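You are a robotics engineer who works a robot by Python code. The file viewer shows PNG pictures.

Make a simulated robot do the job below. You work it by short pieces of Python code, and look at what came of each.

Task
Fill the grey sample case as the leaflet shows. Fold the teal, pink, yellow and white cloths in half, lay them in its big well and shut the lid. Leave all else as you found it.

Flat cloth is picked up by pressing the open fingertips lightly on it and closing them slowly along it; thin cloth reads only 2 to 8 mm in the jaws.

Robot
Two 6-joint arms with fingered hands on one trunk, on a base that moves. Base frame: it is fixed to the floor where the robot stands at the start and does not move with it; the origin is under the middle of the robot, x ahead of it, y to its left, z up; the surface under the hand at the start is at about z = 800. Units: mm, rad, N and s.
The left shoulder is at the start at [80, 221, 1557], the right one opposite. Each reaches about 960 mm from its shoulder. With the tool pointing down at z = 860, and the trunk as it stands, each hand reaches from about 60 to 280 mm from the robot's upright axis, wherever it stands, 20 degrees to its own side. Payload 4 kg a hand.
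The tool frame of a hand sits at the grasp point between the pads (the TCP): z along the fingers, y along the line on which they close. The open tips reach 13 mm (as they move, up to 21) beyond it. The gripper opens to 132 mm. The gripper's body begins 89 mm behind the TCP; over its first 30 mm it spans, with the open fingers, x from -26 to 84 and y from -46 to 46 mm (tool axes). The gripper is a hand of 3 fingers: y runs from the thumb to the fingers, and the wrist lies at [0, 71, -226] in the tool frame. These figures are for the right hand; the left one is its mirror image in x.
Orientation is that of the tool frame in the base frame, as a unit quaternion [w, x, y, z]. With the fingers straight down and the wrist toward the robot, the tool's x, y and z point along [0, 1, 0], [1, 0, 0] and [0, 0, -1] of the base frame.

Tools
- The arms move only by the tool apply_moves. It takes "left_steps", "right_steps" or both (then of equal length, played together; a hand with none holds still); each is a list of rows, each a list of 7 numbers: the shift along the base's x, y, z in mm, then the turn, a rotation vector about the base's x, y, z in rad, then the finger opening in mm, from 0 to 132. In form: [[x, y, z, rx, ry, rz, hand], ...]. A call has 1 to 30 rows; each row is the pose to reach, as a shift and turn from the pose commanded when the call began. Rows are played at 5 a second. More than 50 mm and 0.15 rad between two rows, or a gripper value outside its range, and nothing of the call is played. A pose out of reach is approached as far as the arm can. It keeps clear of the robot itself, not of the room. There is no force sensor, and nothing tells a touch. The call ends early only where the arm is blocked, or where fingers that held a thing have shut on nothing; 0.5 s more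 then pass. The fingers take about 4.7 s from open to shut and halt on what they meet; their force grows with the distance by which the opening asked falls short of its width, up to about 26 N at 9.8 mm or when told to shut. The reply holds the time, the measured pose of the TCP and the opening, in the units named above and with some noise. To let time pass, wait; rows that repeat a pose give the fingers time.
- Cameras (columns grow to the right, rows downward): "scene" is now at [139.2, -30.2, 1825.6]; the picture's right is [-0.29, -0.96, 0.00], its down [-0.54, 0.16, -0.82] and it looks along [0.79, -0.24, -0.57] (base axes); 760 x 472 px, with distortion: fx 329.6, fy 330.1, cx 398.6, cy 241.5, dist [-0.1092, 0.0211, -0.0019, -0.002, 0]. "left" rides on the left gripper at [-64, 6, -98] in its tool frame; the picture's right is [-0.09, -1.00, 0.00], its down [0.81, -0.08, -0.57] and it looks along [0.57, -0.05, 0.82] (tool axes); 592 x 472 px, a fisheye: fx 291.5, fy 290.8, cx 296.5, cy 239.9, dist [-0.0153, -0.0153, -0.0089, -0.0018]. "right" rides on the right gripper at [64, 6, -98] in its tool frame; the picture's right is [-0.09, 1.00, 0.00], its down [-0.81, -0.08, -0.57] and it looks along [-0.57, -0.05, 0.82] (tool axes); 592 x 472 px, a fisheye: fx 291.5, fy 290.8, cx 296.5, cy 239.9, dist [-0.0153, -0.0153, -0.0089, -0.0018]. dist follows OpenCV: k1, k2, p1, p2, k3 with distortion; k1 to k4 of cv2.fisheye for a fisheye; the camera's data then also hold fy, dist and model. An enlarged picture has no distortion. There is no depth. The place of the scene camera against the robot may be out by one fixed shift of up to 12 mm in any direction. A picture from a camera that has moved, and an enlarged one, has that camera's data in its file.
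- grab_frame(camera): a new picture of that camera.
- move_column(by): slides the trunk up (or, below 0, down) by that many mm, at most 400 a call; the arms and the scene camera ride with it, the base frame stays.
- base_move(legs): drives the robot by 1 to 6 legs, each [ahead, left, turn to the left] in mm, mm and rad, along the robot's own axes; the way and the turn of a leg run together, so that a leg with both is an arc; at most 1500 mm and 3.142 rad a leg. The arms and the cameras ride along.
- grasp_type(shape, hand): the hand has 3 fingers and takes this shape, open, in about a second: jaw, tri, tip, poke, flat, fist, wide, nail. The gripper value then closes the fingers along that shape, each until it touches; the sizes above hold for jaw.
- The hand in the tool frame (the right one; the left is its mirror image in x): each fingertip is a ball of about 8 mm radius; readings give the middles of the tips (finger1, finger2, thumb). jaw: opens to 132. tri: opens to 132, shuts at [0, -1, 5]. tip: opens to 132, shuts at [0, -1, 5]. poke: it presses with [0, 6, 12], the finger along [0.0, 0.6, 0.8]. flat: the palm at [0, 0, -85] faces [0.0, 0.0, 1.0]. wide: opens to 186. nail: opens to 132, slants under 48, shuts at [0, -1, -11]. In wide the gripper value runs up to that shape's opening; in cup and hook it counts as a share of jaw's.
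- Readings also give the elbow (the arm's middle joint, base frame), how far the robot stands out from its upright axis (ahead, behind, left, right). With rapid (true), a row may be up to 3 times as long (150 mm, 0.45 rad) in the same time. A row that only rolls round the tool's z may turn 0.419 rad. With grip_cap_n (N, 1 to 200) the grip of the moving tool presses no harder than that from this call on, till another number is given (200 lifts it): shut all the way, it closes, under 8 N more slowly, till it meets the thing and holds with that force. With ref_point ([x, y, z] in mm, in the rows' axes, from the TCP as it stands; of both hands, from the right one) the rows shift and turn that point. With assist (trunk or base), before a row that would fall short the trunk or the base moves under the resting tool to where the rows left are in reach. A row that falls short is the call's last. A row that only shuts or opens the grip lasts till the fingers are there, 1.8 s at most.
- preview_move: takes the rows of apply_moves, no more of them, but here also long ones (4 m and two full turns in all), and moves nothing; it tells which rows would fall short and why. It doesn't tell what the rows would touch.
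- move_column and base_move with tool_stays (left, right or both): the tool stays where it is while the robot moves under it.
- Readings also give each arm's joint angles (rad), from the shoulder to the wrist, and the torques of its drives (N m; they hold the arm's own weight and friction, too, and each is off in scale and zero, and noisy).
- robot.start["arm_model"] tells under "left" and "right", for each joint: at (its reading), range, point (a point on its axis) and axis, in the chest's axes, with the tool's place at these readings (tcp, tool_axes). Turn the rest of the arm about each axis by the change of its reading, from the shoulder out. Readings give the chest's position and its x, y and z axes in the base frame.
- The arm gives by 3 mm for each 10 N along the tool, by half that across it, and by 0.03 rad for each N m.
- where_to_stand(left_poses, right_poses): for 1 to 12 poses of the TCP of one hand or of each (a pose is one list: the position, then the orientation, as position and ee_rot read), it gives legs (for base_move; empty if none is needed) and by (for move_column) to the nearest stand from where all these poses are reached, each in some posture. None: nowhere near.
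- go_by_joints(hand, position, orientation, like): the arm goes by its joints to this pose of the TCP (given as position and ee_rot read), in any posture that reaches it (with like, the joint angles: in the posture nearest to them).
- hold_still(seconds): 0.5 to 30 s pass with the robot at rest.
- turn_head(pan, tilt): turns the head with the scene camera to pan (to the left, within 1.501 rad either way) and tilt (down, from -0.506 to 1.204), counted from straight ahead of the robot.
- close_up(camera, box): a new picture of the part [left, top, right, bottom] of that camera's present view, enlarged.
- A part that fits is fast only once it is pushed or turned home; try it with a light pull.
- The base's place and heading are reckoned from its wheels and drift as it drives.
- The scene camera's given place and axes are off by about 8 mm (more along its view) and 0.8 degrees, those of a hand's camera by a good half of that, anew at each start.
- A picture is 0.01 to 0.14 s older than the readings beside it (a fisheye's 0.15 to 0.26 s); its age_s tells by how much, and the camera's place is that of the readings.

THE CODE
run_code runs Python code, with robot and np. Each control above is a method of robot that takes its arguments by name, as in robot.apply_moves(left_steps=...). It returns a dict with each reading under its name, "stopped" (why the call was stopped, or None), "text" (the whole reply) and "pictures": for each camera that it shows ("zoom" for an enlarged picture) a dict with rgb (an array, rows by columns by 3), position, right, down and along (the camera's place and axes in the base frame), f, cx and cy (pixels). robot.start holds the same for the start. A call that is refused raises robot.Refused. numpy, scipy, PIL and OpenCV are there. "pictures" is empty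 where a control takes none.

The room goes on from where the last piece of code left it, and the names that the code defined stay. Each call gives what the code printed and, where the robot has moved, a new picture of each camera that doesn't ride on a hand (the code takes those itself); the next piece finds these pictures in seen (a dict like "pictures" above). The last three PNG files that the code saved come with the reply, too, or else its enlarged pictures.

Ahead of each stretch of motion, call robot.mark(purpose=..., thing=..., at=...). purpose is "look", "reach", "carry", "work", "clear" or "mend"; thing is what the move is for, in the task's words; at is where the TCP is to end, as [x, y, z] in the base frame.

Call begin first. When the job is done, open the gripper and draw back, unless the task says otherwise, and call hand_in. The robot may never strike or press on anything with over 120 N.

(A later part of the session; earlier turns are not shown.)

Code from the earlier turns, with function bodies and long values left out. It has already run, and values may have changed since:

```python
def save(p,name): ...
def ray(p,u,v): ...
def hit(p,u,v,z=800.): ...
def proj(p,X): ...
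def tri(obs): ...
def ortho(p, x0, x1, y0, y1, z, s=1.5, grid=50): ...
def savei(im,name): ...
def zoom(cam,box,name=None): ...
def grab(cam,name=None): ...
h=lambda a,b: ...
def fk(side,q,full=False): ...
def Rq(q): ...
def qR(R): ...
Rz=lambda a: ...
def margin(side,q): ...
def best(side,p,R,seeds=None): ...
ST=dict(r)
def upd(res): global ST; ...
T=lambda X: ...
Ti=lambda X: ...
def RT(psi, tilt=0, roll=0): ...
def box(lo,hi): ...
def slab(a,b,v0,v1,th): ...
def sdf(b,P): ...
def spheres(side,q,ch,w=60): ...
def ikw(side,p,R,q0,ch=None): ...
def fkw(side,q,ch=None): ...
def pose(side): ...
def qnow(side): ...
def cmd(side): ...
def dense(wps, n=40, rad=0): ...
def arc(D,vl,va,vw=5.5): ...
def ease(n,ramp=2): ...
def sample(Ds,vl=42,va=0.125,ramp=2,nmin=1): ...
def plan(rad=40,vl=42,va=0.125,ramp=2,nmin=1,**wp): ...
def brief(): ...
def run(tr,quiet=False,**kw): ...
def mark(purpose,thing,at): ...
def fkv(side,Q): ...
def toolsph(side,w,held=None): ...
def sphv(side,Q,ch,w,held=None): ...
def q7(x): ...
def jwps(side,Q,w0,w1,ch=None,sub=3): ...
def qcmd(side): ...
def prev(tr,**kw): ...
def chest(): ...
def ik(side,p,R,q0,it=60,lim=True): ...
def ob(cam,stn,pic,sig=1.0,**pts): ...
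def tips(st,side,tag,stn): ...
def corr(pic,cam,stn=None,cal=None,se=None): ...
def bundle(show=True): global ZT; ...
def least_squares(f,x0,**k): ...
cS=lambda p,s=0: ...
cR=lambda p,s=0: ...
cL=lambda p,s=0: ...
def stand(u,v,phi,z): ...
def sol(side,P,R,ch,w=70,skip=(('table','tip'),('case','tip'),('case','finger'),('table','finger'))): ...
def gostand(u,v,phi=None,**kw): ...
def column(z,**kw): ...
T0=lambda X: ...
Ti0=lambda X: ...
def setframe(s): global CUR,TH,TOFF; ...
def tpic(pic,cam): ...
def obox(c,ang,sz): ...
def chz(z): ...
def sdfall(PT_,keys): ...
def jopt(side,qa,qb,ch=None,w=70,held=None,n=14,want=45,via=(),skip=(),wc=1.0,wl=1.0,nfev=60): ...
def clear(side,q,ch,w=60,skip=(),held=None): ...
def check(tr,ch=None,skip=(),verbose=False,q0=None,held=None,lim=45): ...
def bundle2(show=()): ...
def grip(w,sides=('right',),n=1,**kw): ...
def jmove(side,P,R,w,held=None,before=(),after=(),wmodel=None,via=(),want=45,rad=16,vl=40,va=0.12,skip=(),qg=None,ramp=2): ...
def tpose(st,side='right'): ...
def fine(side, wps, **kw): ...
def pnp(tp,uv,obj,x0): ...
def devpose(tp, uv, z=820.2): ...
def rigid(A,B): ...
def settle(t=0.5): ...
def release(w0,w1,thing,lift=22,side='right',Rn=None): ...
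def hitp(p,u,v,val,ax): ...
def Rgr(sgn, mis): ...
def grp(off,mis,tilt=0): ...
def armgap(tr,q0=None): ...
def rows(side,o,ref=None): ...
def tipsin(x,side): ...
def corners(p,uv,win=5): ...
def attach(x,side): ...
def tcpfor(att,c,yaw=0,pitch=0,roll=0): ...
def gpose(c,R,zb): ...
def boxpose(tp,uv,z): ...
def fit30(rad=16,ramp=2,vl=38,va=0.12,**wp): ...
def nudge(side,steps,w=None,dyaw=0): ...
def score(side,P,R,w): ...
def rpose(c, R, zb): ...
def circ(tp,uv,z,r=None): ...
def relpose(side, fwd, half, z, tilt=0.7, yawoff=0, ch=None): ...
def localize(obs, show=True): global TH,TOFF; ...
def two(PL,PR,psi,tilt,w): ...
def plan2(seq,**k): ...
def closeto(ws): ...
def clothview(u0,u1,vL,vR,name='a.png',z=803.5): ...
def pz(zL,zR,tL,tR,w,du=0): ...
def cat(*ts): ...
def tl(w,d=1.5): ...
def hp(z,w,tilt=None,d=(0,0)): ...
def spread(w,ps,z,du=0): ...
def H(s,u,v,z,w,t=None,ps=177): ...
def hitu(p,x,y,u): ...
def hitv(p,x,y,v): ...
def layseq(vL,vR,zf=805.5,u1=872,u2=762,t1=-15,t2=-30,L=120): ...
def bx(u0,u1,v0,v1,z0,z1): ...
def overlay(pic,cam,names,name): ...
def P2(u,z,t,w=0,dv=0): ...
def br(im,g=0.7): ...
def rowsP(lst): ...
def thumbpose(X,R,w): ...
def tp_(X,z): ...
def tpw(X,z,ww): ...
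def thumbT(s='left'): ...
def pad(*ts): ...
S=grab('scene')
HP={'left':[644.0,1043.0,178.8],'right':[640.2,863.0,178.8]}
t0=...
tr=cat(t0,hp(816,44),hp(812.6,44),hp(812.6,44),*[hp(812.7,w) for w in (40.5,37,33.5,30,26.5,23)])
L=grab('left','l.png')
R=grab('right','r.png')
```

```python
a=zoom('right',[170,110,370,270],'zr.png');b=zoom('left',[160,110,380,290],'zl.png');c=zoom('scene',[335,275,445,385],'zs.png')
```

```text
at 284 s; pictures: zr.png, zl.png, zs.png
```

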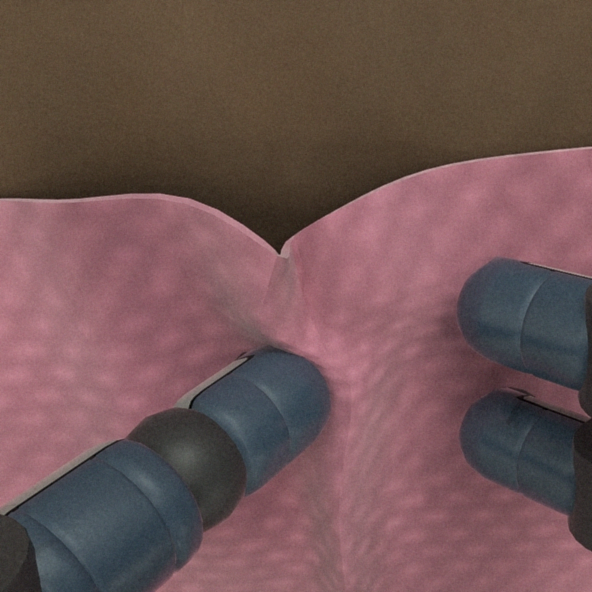

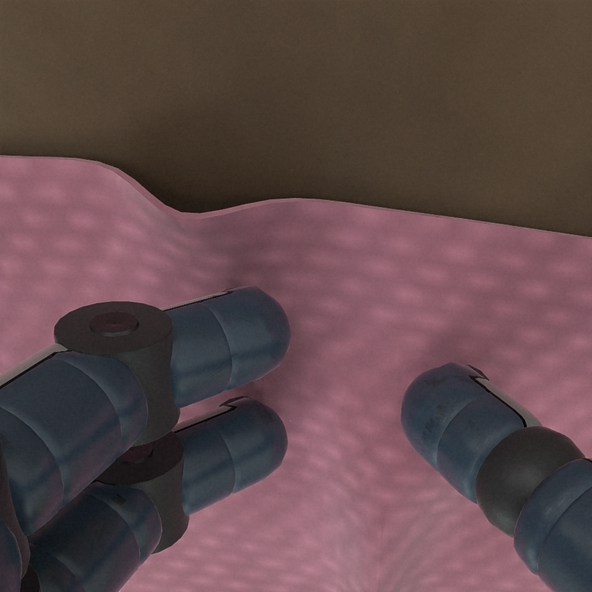

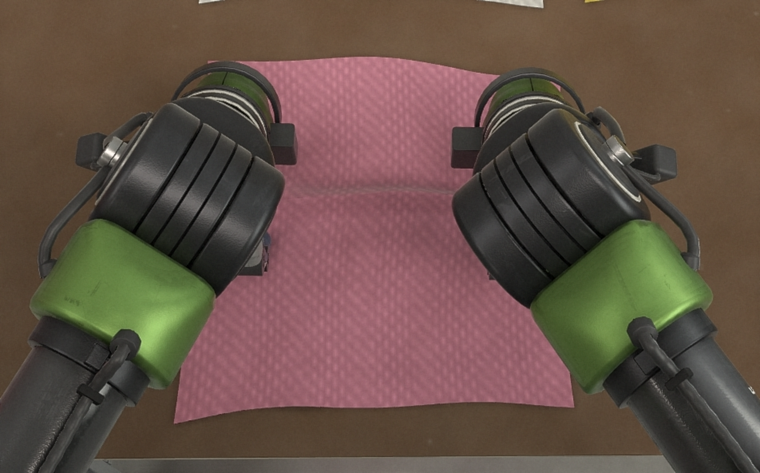

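```python
d=zoom('left',[220,340,340,440],'zl2.png');e=zoom('right',[250,330,380,440],'zr2.png')
savei(ortho(tpic(c,'scene'),490,800,800,1110,804.5,s=2.5,grid=20),'a.png')
```

```text
at 284 s; pictures: zl2.png, zr2.png, a.png
```

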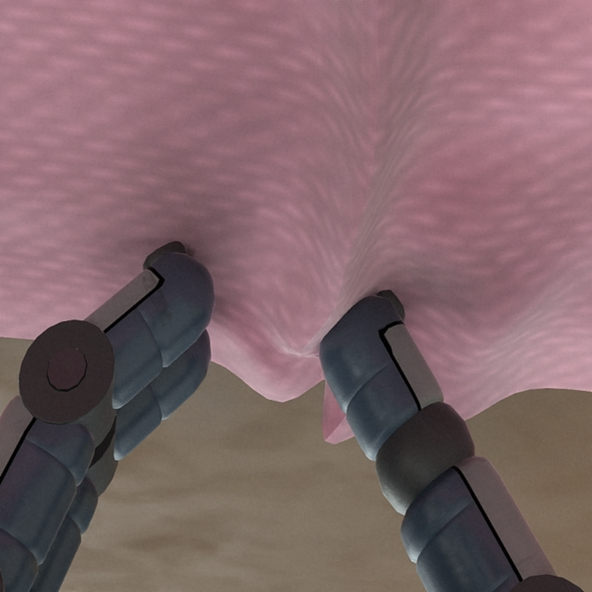

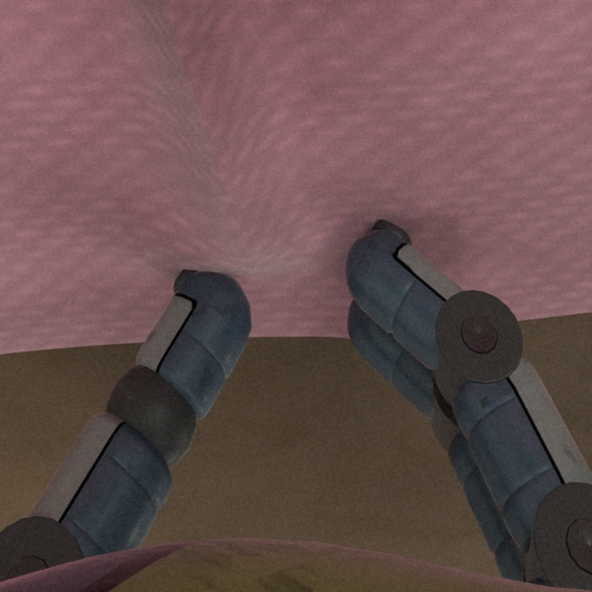

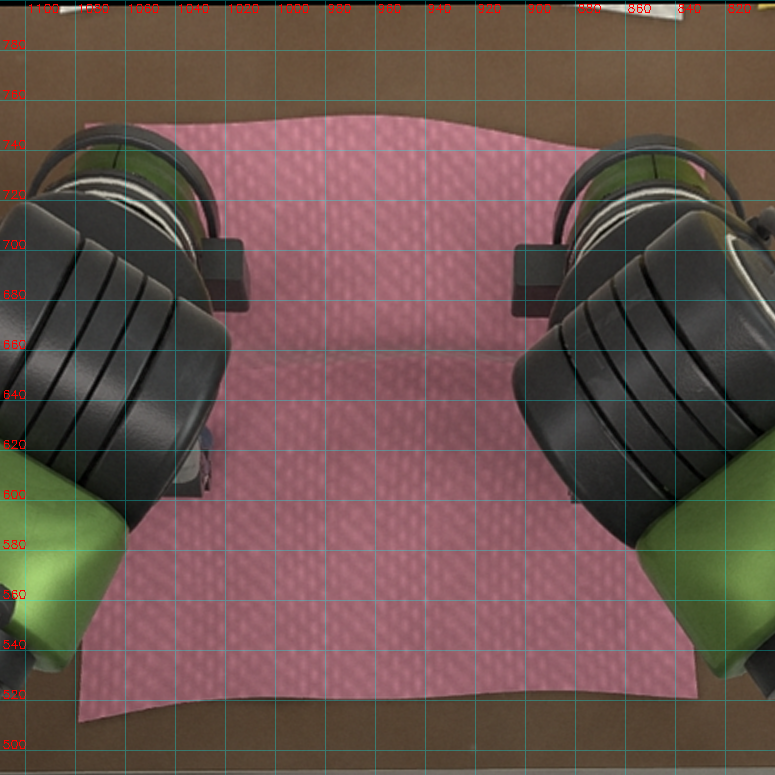

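```python
at=tpic(a,'right');dt=tpic(d,'left');Rt=tpic(R,'right');Lt=tpic(L,'left')
print('apex',tri([(at,283,255),(dt,327,441)]))
print('far corner',hit(Rt,87,172,804.5),'near corner',hit(Rt,520.5,132,804.5))
for p in ((0,198),(80,198),(130,194),(160,193),(190,198),(220,211),(250,229),(283,255),(290,240),(320,222),(360,200),(400,179),(440,165),(480,158),(530,152),(590,147)): print(p,hit(at,*p,804.5).round(1),hitv(at,*p,829).round(1))
for p in ((592,390),(545,387),(510,397),(470,417),(355,437),(327,441),(323,380),(280,401),(240,380),(210,360),(60,340),(0,337)): print(p,hitv(dt,*p,829).round(1),hitv(dt,*p,850).round(1))
```

```text
apex (array([651.39, 836.63, 819.53]), [0.8515303600781962, 0.8515303600781573])
far corner [735.79 826.71 804.5 ] near corner [523.37 830.2  804.5 ]
(0, 198) [690.9 828.5 804.5] [692.  829.  802.2]
(80, 198) [679.7 829.9 804.5] [678.4 829.  808.1]
(130, 194) [672.5 830.2 804.5] [671.  829.  809.4]
(160, 193) [668.3 830.6 804.5] [666.5 829.  810.9]
(190, 198) [664.2 831.8 804.5] [661.6 829.  815.4]
(220, 211) [660.4 834.2 804.5] [656.6 829.  823. ]
(250, 229) [656.6 837.3 804.5] [652.  829.  831.5]
(283, 255) [652.5 841.9 804.5] [647.6 829.  841.3]
(290, 240) [651.1 839.7 804.5] [647.2 829.  837. ]
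(320, 222) [646.2 837.6 804.5] [644.1 829.  832.2]
(360, 200) [639.9 835.1 804.5] [639.5 829.  825.8]
(400, 179) [633.8 832.9 804.5] [634.3 829.  819. ]
(440, 165) [627.9 831.7 804.5] [628.8 829.  814.9]
(480, 158) [622.2 831.4 804.5] [623.5 829.  814. ]
(530, 152) [615.1 831.5 804.5] [617.  829.  814.1]
(590, 147) [606.5 831.8 804.5] [609.6 829.  815.4]
(592, 390) [709.2 829.  804. ] [704.4 850.  812.2]
(545, 387) [698.9 829.  804.1] [694.8 850.  812.3]
(510, 397) [691.1 829.  806.5] [687.7 850.  814.5]
(470, 417) [682.4 829.  810.8] [679.6 850.  818.5]
(355, 437) [658.2 829.  815.9] [657.2 850.  823.3]
(327, 441) [652.4 829.  817. ] [651.9 850.  824.2]
(323, 380) [650.8 829.  806. ] [650.3 850.  814. ]
(280, 401) [642.  829.  810.5] [642.2 850.  818.2]
(240, 380) [633.  829.  807.1] [633.9 850.  815.1]
(210, 360) [626.1 829.  803.8] [627.5 850.  812. ]
(60, 340) [593.2 829.  802.1] [597.1 850.  810.4]
(0, 337) [580.3 829.  802.4] [585.2 850.  810.7]
at 284 s; pictures: none, as the robot has not moved
```

```python
tr=cat(hp(812.7,19.5,tilt=1.8),hp(812.5,16,tilt=1.8),hp(812.3,12.5,tilt=1.8))
run(tr);print(ST['left_fingertips'],ST['right_fingertips'])
L=grab('left','l.png');R=grab('right','r.png')
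savei(np.hstack([ortho(tpic(L,'left'),490,800,950,1110,804.5,s=3,grid=20),ortho(tpic(R,'right'),490,800,800,960,804.5,s=3,grid=20)]),'a.png')
```

```text
left T [ 643.6 1042.9  814.5] w 12.2 q [-0.47 -0.33  1.83 -0.34 -0.92 -2.57] cmd err [-0.4 -0.1  2.2]
right T [639.3 863.6 813.5] w 9.4 q [-0.59 -0.29  1.8  -0.44 -0.99 -2.39] cmd err [-0.9  0.6  1.2]
chest [ 272.5  937.7 1469.7] robot [552.0, 819.2, -0.335] clock 285.4 stopped None
[[-11.8, 12.8, 4.9], [11.7, 13.3, 4.8], [-0.5, -12.0, 3.1]] [[12.3, 9.5, 4.3], [-11.3, 7.5, 4.1], [-0.3, -10.8, 1.9]]
at 286 s; pictures: scene, l.png, r.png, a.png
```

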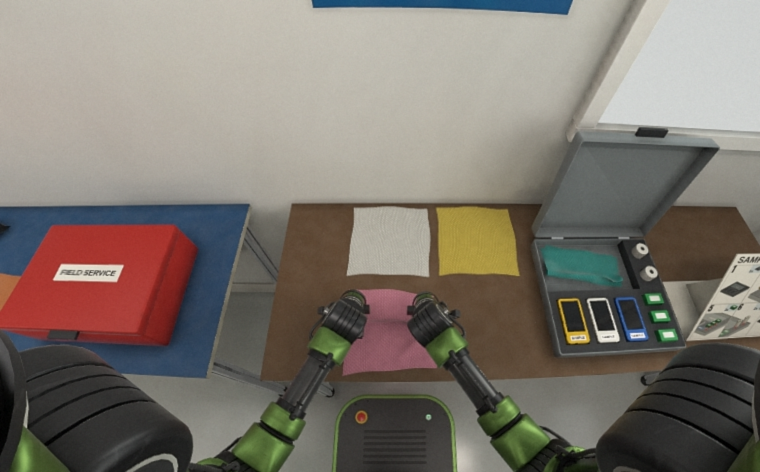

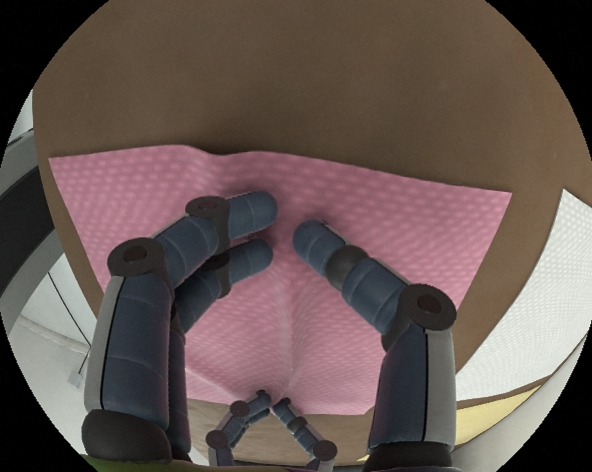

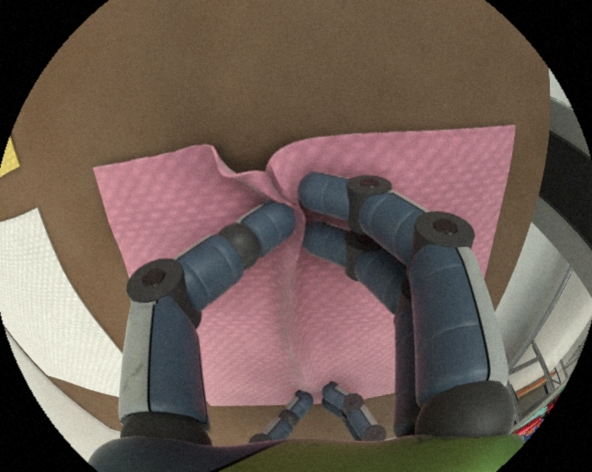

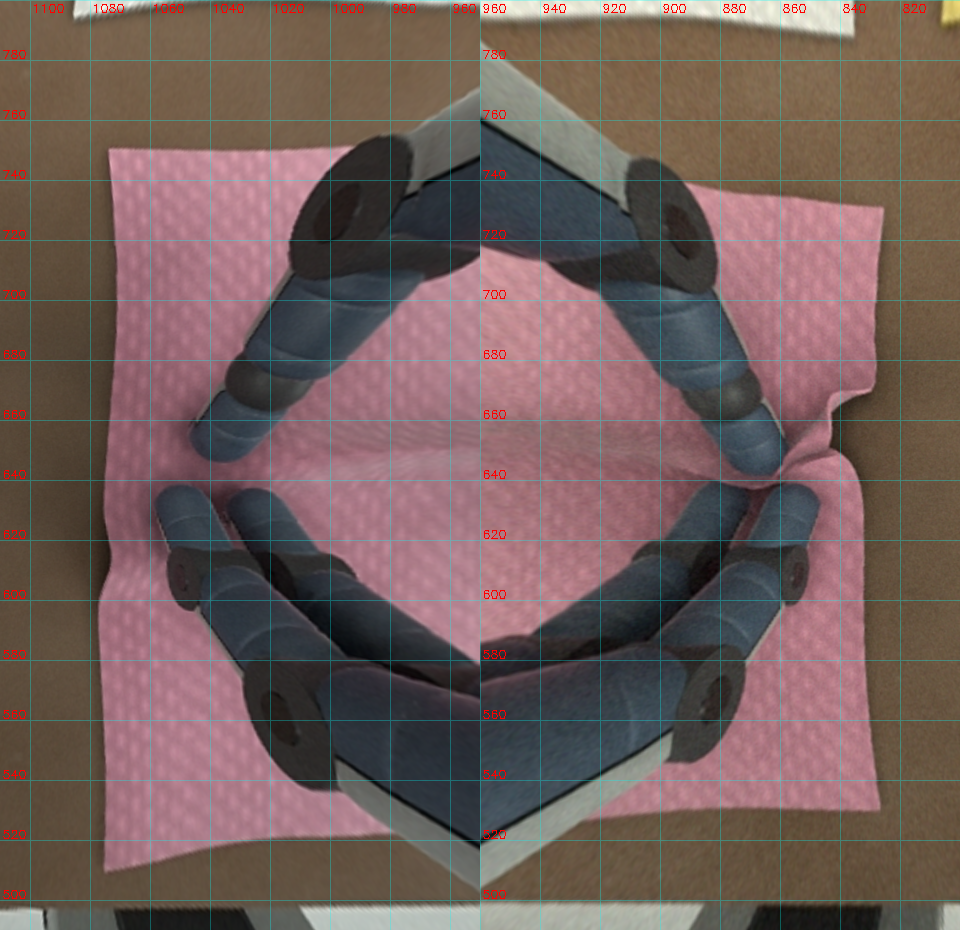

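```python
mark('mend','pink cloth',Ti([644,1043,848]))
tr=cat(hp((818,812.2),(12.5,0),1.8),hp((828,812.2),(16,0),1.8),hp((838,812.2),(21,0),1.8),hp((845,813),(27,0),1.8),hp((848,820),(32,0),1.8),hp((849,831),(38,0),1.8),hp((849,842),(44,0),1.8),hp((849,847),(48,0),1.8))
run(tr);settle();print(ST['left_fingertips'],ST['right_fingertips'])
L=grab('left','l.png');R=grab('right','r.png');c=zoom('scene',[335,275,445,385],'zs.png')
```

```text
left T [ 643.7 1043.   849.5] w 46.8 q [-0.47 -0.34  1.94 -0.32 -1.01 -2.61] cmd err [-0.3 -0.   0.5]
right T [639.9 862.6 846.7] w 6.8 q [-0.58 -0.3   1.91 -0.41 -1.07 -2.44] cmd err [-0.3 -0.4 -0.3]
chest [ 273.4  937.8 1469.6] robot [552.0, 819.2, -0.335] clock 287.6 stopped None
[[-11.5, 32.6, 4.8], [11.9, 32.4, 4.6], [-0.5, -32.7, 4.1]] [[11.9, 4.5, 2.7], [-12.3, 4.7, 2.5], [0.1, -5.5, 0.6]]
at 288 s; pictures: scene, l.png, r.png, zs.png
```

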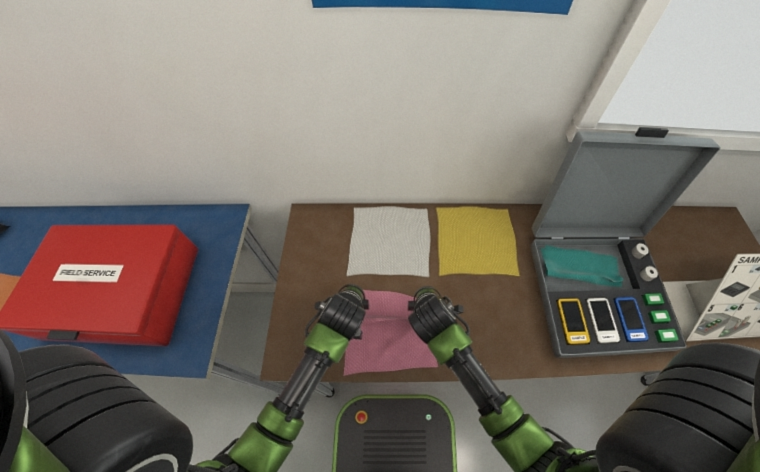

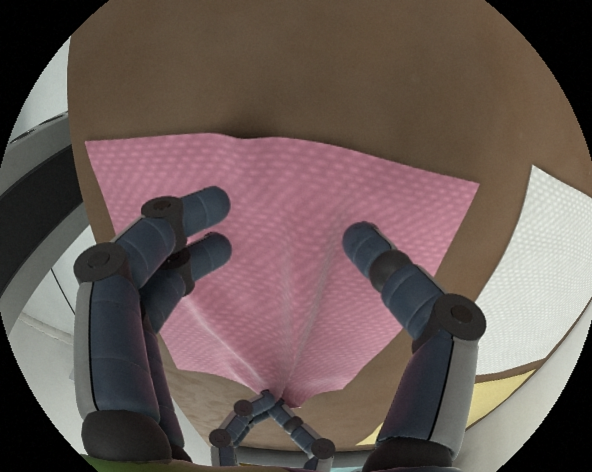

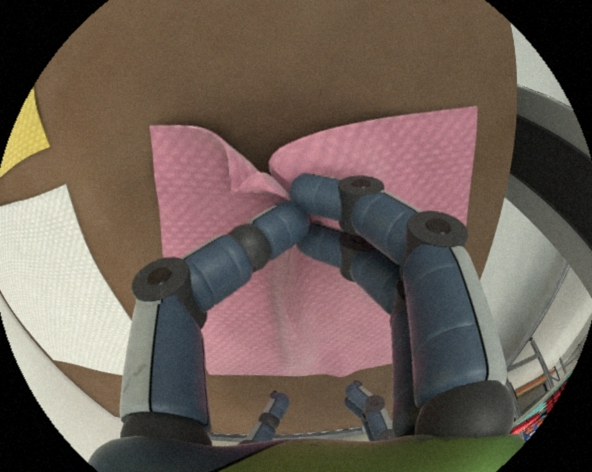

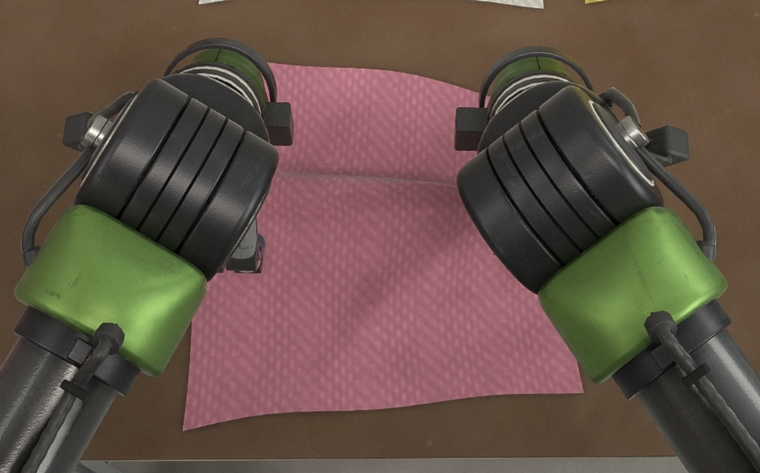

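```python
savei(np.hstack([ortho(tpic(L,'left'),490,800,950,1110,804.5,s=3,grid=20),ortho(tpic(R,'right'),490,800,800,960,804.5,s=3,grid=20)]),'a.png')
e=zoom('right',[230,330,410,440],'zr2.png');d=zoom('left',[120,110,420,330],'zl2.png')
```

```text
at 288 s; pictures: a.png, zr2.png, zl2.png
```

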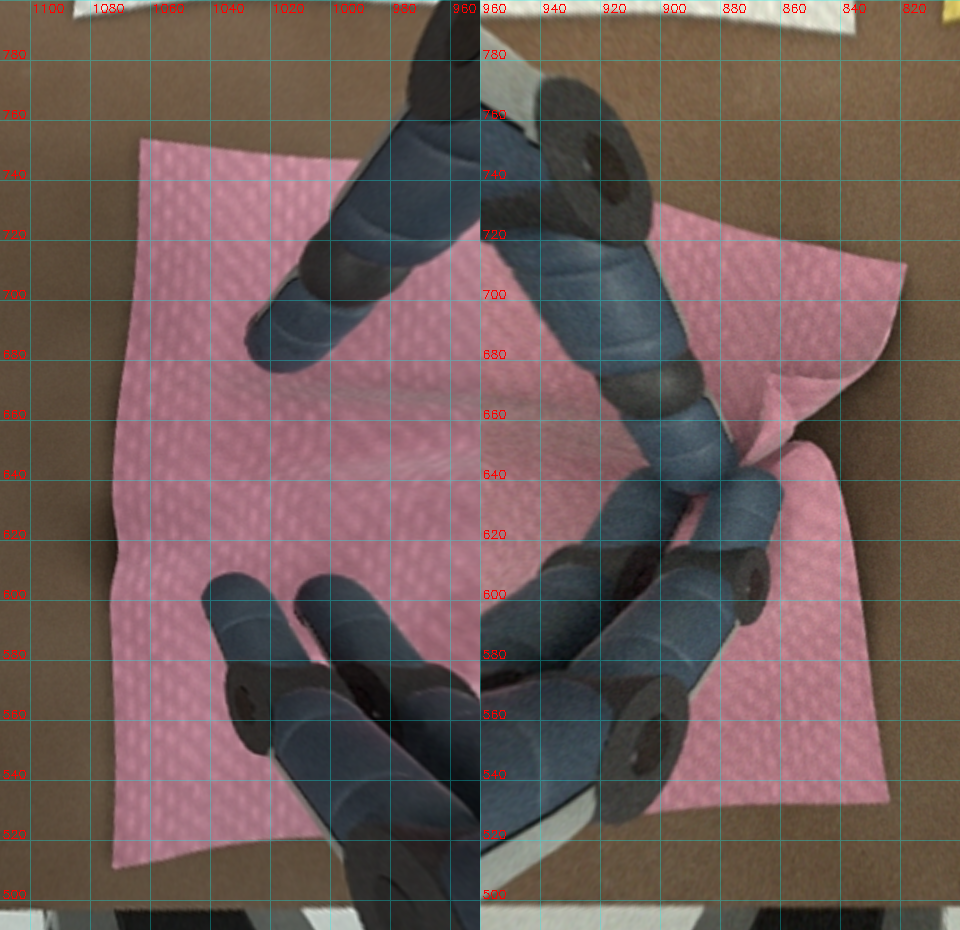

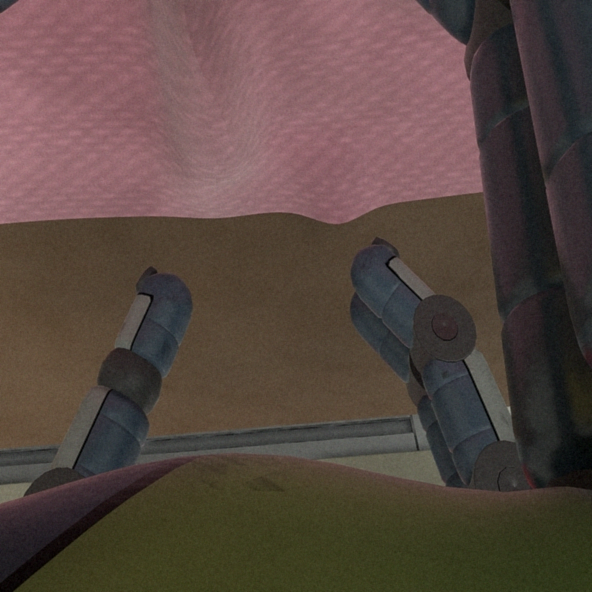

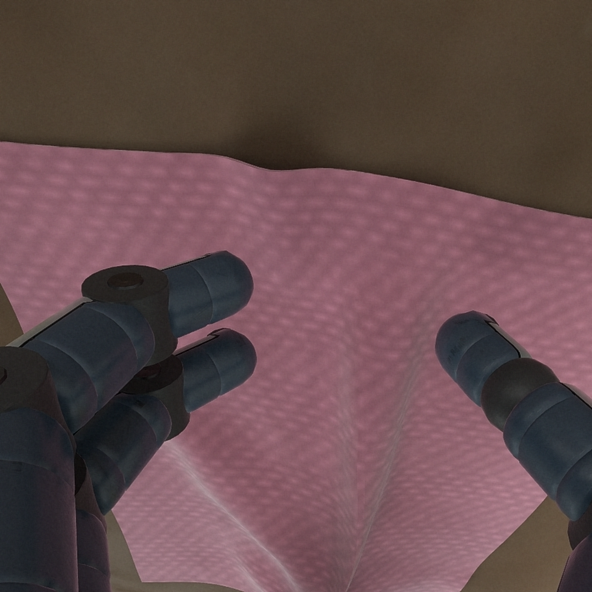

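```python
mark('mend','pink cloth',Ti([650,1028,813]))
def HL(z,w,d=0.7,u=650.5,v=1028,ps=176.5): return (Ti([u,v,z]),RT(ps,tl(w,d)),float(w))
tr={'left':[HL(843,46,u=647,v=1036),HL(832,43,u=650,v=1029),HL(821,42),HL(815,42),HL(812.7,42),HL(812.7,42)]+[HL(812.7,w) for w in (38.5,35,31.5,28,24.5,21)]}
armgap(tr)
run(tr);print(ST['left_fingertips'])
L=grab('left','l.png');e=zoom('right',[230,330,410,440],'zr2.png')
savei(ortho(tpic(L,'left'),490,800,950,1110,804.5,s=3,grid=20),'a.png')
```

```text
arm gap (41, 1, 'wrist', 'wrist')
left T [ 649.8 1027.6  812.7] w 13.0 q [-0.5  -0.3   1.81 -0.35 -0.9  -2.57] cmd err [-0.7 -0.4  0. ]
right T [639.9 862.6 846.8] w 6.8 q [-0.58 -0.3   1.91 -0.41 -1.07 -2.44] cmd err [-0.3 -0.4 -0.2]
chest [ 273.3  937.6 1469.6] robot [552.0, 819.2, -0.335] clock 292.0 stopped None
[[-11.2, 10.8, 2.3], [12.2, 9.9, 2.6], [-0.2, -8.0, 1.5]]
at 292 s; pictures: scene, l.png, zr2.png, a.png
```

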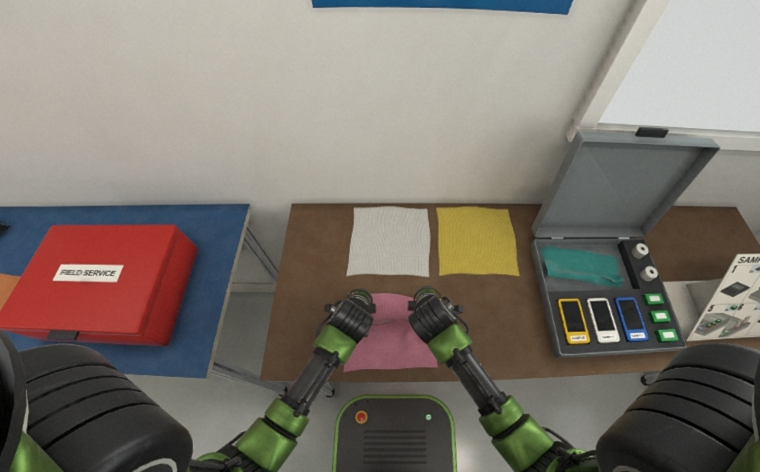

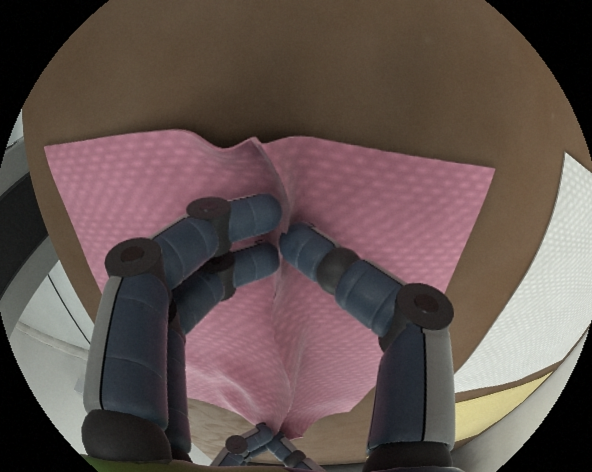

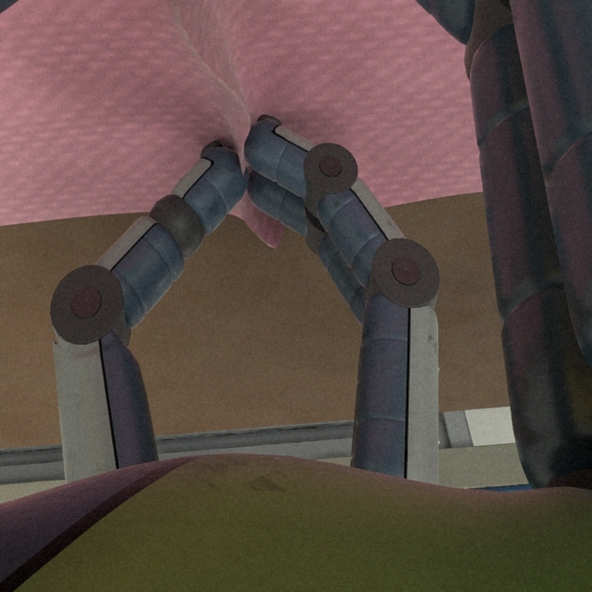

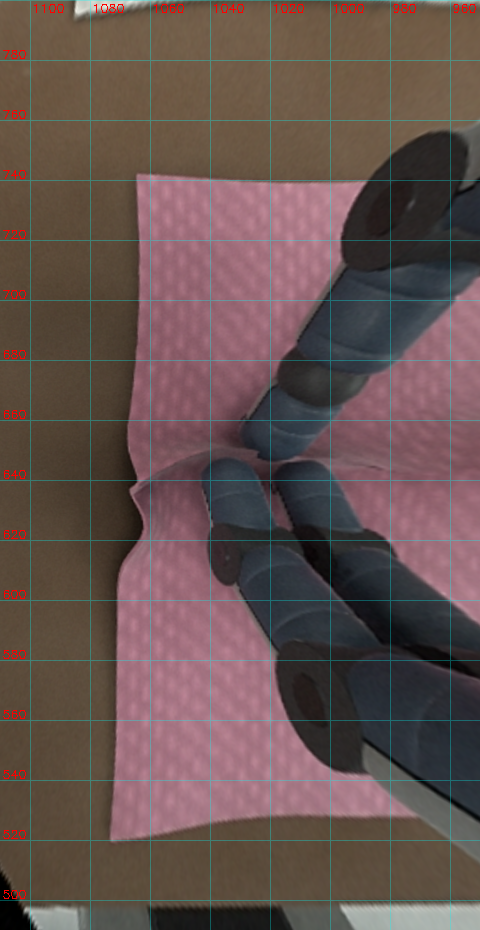

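```python
mark('work','pink cloth',Ti([690,1032,992]))
pr=cmd('right')
t0={'left':[HL(812.3,0),HL(812.3,0),HL(812.3,0),HL(818,0),HL(830,0),HL(848,0,v=1030)],'right':[(pr[0],pr[1],0.)]*5+[(pr[0]+np.array([0,0,6]),pr[1],0.)]}
t0['left']=[(p,RT(176.5,1.2),w) for p,R_,w in t0['left']]
run(t0)
L=grab('left','l.png')
```

```text
left T [ 649.7 1030.5  847.7] w 7.9 q [-0.49 -0.32  1.92 -0.32 -0.99 -2.62] cmd err [-0.8  0.5 -0.3]
right T [639.7 862.8 852.7] w 6.8 q [-0.58 -0.3   1.93 -0.41 -1.09 -2.45] cmd err [-0.5 -0.2 -0.3]
chest [ 273.4  937.6 1469.6] robot [552.0, 819.2, -0.335] clock 293.9 stopped None
at 294 s; pictures: scene, l.png
```

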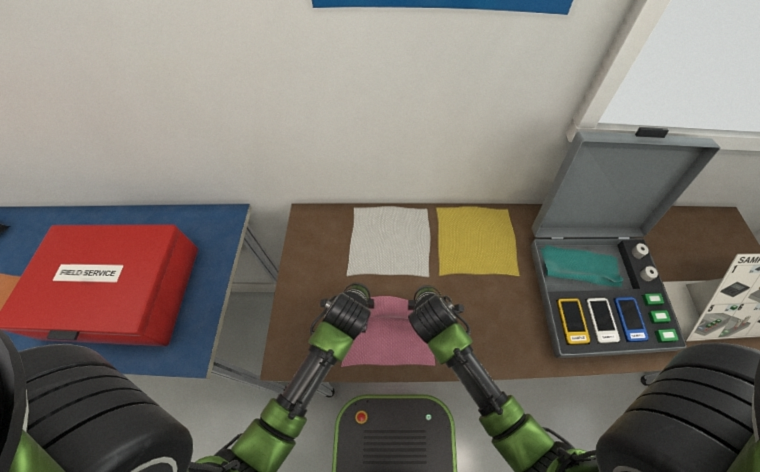

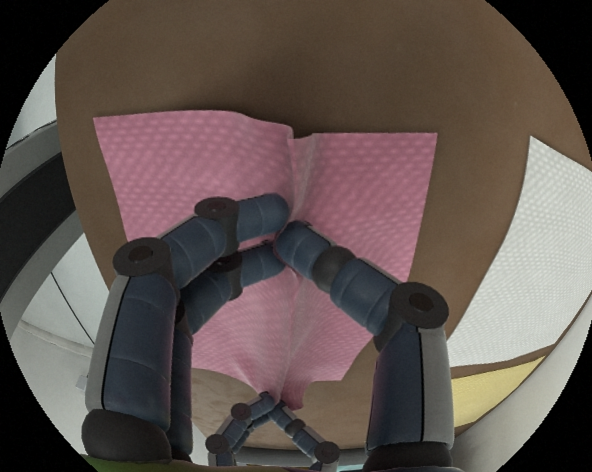

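```python
tr=plan2([two((648,1032,905),(643,862,905),178,1,0),two((652,1033,965),(652,861,965),180,-4,0),two((700,1033,1008),(700,861,1008),180,-10,0)],rad=30,vl=28)
check(tr);armgap(tr)
run(tr);settle();print(ST['left_fingertips'],ST['right_fingertips'])
L=grab('left','l.png');R=grab('right','r.png');z=zoom('scene',[300,230,490,360],'z.png')
```

```text
left 9 rows; ikerr 0.000 margin 0.28 maxdq 0.08 q [-0.48 -0.24  2.28 -0.38 -1.26 -2.69] {'table': (40, 'tip', 0)}
right 9 rows; ikerr 0.000 margin 0.30 maxdq 0.07 q [-0.54 -0.21  2.26 -0.43 -1.28 -2.64] {}
arm gap (42, 0, 'wrist', 'wrist')
left T [ 700.1 1032.7 1008.1] w 7.9 q [-0.49 -0.24  2.29 -0.39 -1.26 -2.69] cmd err [ 0.1 -0.3  0.1]
right T [ 700.4  861.4 1007.9] w 6.8 q [-0.54 -0.21  2.26 -0.42 -1.28 -2.65] cmd err [ 0.4  0.4 -0.1]
chest [ 273.8  937.7 1469.6] robot [552.0, 819.2, -0.335] clock 296.5 stopped None
[[-11.8, 6.7, 2.7], [11.6, 6.8, 3.6], [-0.2, -4.6, 0.4]] [[12.0, 5.3, 3.4], [-12.3, 4.7, 2.5], [0.1, -5.5, 0.6]]
at 297 s; pictures: scene, l.png, r.png, z.png
```

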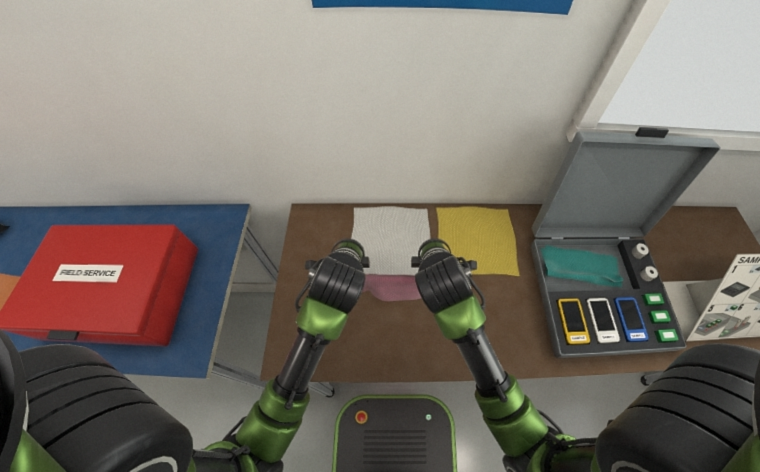

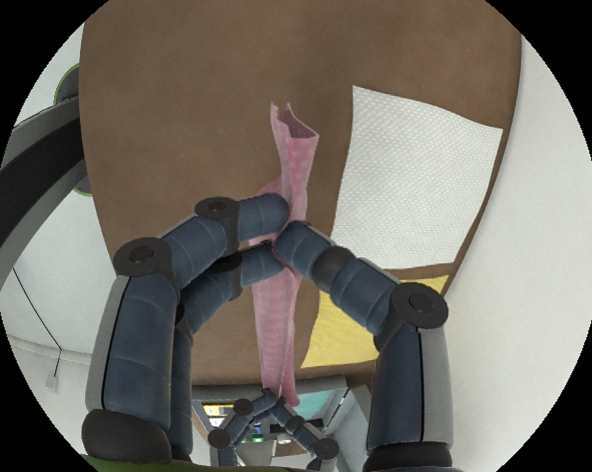

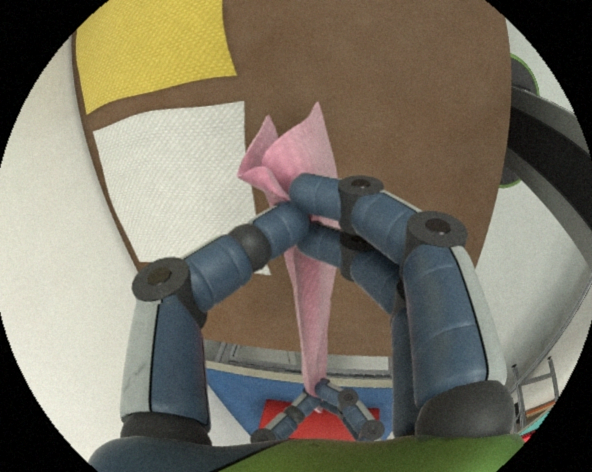

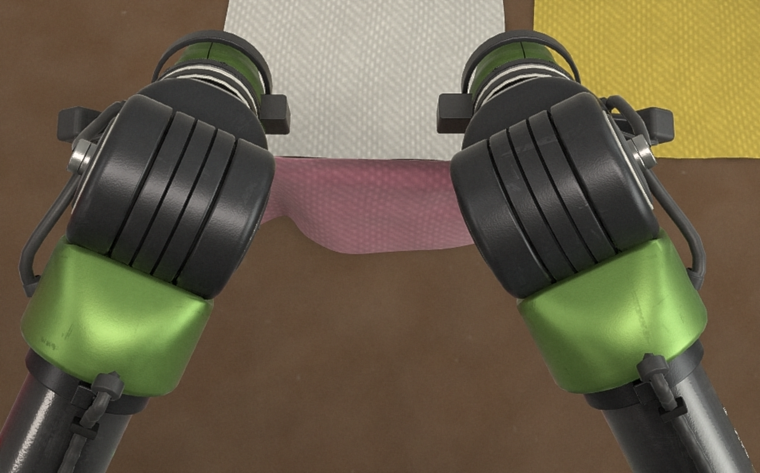

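```python
zt=tpic(z,'scene');Lt=tpic(L,'left');Rt=tpic(R,'right')
for x,y in ((270,222),(287,215),(315,238),(350,253),(420,249),(470,244)): print((x,y),[hitu(zt,x,y,u).round(0) for u in (670,680,690,700)])
for x,y in ((274,102),(289,103),(258,192),(252,244),(252,285)): print('L',[hit(Lt,x,y,zz).round(0) for zz in (860,880,900,920)])
for x,y in ((318,101),(268,115),(336,170),(335,270)): print('R',[hit(Rt,x,y,zz).round(0) for zz in (860,880,900,920)])
a=zoom('left',[230,85,360,215],'zl.png');b=zoom('right',[225,85,355,215],'zr.png')
```

```text
(270, 222) [array([ 670., 1011.,  986.]), array([ 680., 1013.,  960.]), array([ 690., 1016.,  935.]), array([ 700., 1018.,  910.])]
(287, 215) [array([670., 999., 998.]), array([ 680., 1001.,  973.]), array([ 690., 1003.,  948.]), array([ 700., 1005.,  924.])]
(315, 238) [array([670., 983., 957.]), array([680., 984., 931.]), array([690., 986., 905.]), array([700., 987., 879.])]
(350, 253) [array([670., 959., 928.]), array([680., 960., 901.]), array([690., 961., 874.]), array([700., 962., 847.])]
(420, 249) [array([670., 911., 936.]), array([680., 910., 910.]), array([690., 909., 883.]), array([700., 908., 856.])]
(470, 244) [array([670., 877., 946.]), array([680., 875., 920.]), array([690., 873., 893.]), array([700., 870., 867.])]
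L [array([ 708., 1066.,  860.]), array([ 706., 1069.,  880.]), array([ 704., 1071.,  900.]), array([ 701., 1074.,  920.])]
L [array([ 721., 1066.,  860.]), array([ 717., 1069.,  880.]), array([ 714., 1071.,  900.]), array([ 711., 1074.,  920.])]
L [array([699., 982., 860.]), array([697., 991., 880.]), array([ 696., 1001.,  900.]), array([ 694., 1011.,  920.])]
L [array([694., 923., 860.]), array([693., 937., 880.]), array([692., 951., 900.]), array([691., 966., 920.])]
L [array([694., 864., 860.]), array([693., 883., 880.]), array([692., 902., 900.]), array([691., 922., 920.])]
R [array([706., 834., 860.]), array([704., 831., 880.]), array([701., 828., 900.]), array([699., 826., 920.])]
R [array([750., 844., 860.]), array([744., 840., 880.]), array([738., 837., 900.]), array([733., 833., 920.])]
R [array([693., 898., 860.]), array([692., 890., 880.]), array([691., 882., 900.]), array([690., 874., 920.])]
R [array([ 696., 1016.,  860.]), array([695., 999., 880.]), array([693., 981., 900.]), array([692., 964., 920.])]
at 297 s; pictures: zl.png, zr.png
```

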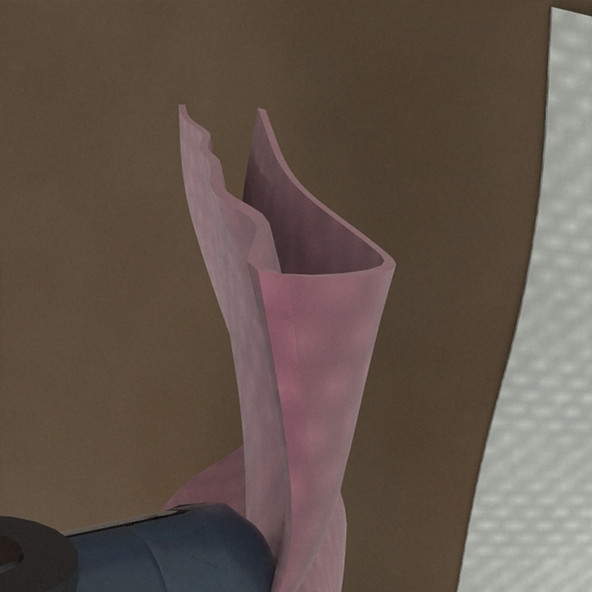

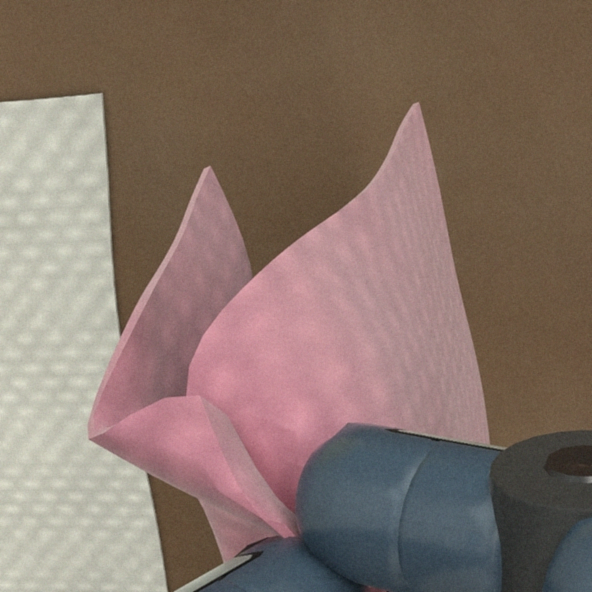

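```python
vL,vR=1033,861
tr=plan2([P2(610,990,-8),P2(582,958,-6),P2(604,938,-4),P2(685,846,0),P2(706,824,2),P2(722,820,2)],rad=18,vl=22)
check(tr,lim=30,verbose=False);armgap(tr);prev(tr);print(len(tr['left']))
print(robot.start['arm_model']['left'][3] if isinstance(robot.start['arm_model']['left'],list) else robot.start['arm_model']['left'].keys())
```

```text
left 17 rows; ikerr 0.000 margin 0.17 maxdq 0.08 q [-0.39 -0.13  1.68 -0.29 -0.95 -2.66] {'table': (3, 'tip', 16)}
right 17 rows; ikerr 0.000 margin 0.20 maxdq 0.08 q [-0.44 -0.11  1.66 -0.32 -0.97 -2.6 ] {'table': (3, 'tip', 16)}
arm gap (44, 0, 'wrist', 'wrist')
every row is in reach
left fingertips at the last pose, as now bent (base frame): [[1006.0, 778.0, 817.0], [998.0, 755.0, 817.0], [1012.0, 763.0, 820.0]]
right fingertips at the last pose, as now bent (base frame): [[944.0, 591.0, 817.0], [952.0, 614.0, 817.0], [958.0, 599.0, 820.0]]
17
dict_keys(['at', 'range', 'point', 'axis', 'slides', 'tcp', 'tool_axes'])
at 297 s; pictures: scene
```

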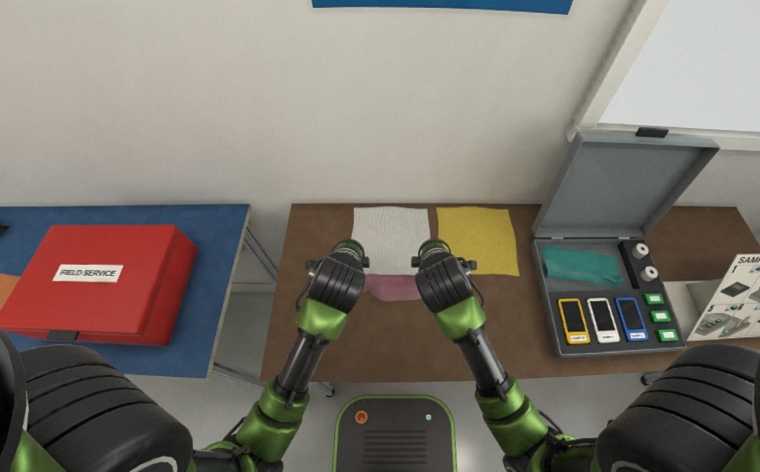

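```python
mark('mend','pink cloth',Ti([722,1033,820]))
run(tr);settle()
L=grab('left','l.png');R=grab('right','r.png')
savei(np.hstack([ortho(tpic(L,'left'),540,800,950,1110,805.5,s=3,grid=20),ortho(tpic(R,'right'),540,800,800,960,805.5,s=3,grid=20)]),'a.png')
```

```text
left T [ 721.6 1032.5  821. ] w 7.9 q [-0.39 -0.13  1.68 -0.29 -0.95 -2.66] cmd err [-0.4 -0.5  1. ]
right T [721.4 861.4 821. ] w 6.8 q [-0.44 -0.11  1.66 -0.33 -0.97 -2.6 ] cmd err [-0.6  0.4  1. ]
chest [ 274.1  937.8 1469.6] robot [552.0, 819.2, -0.335] clock 301.3 stopped None
at 302 s; pictures: scene, l.png, r.png, a.png
```

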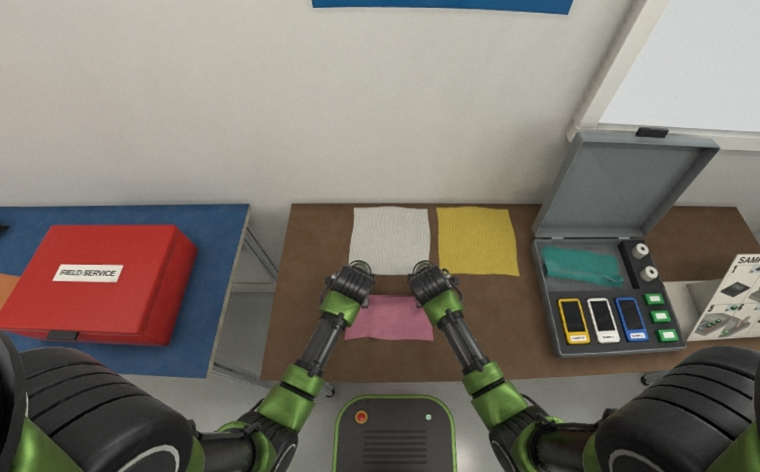

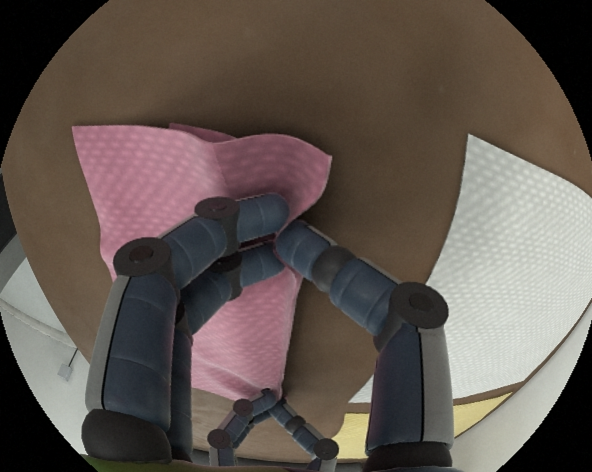

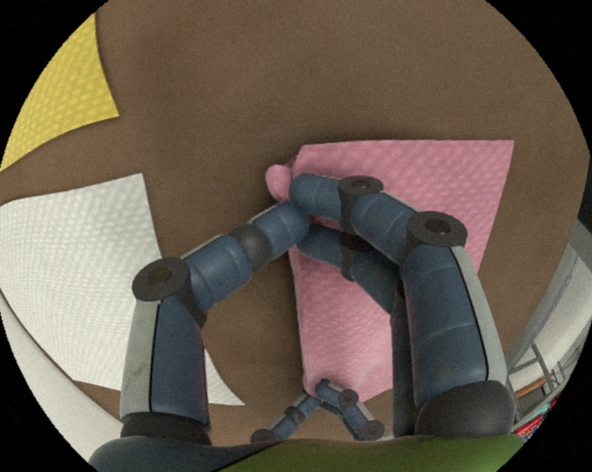

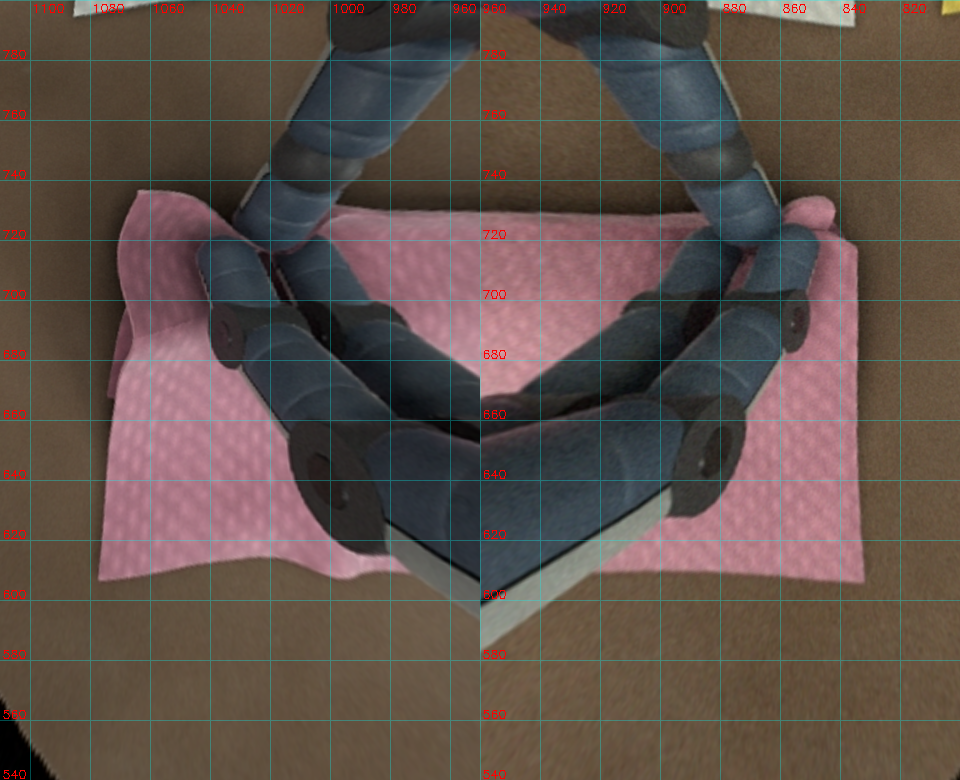

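```python
mark('mend','pink cloth',Ti([690,1036,850]))
seq=[(725,821,12),(729,823,18),(733,828,24),(734,836,30),(731,844,36),(726,850,42),(720,852,48),(714,852,54),(708,852,60),(703,852,66),(699,852,72),(696,852,78),(693,852,84),(691,852,90),(690,852,96)]
tr=rowsP([two((u,1033,z),(u,861,z),180,2-1.5*min(1,i/8),w) for i,(u,z,w) in enumerate(seq)])
run(tr);settle()
L=grab('left','l.png');R=grab('right','r.png')
savei(np.hstack([ortho(tpic(L,'left'),540,800,950,1110,805.5,s=3,grid=20),ortho(tpic(R,'right'),540,800,800,960,805.5,s=3,grid=20)]),'a.png')
```

```text
left T [ 689.6 1033.   852.2] w 97.9 q [-0.44 -0.23  1.86 -0.33 -1.02 -2.62] cmd err [-0.4  0.   0.2]
right T [690.2 860.8 852.2] w 96.8 q [-0.5  -0.21  1.84 -0.36 -1.03 -2.56] cmd err [ 0.2 -0.2  0.2]
chest [ 273.9  937.7 1469.6] robot [552.0, 819.2, -0.335] clock 305.2 stopped None
at 306 s; pictures: scene, l.png, r.png, a.png
```

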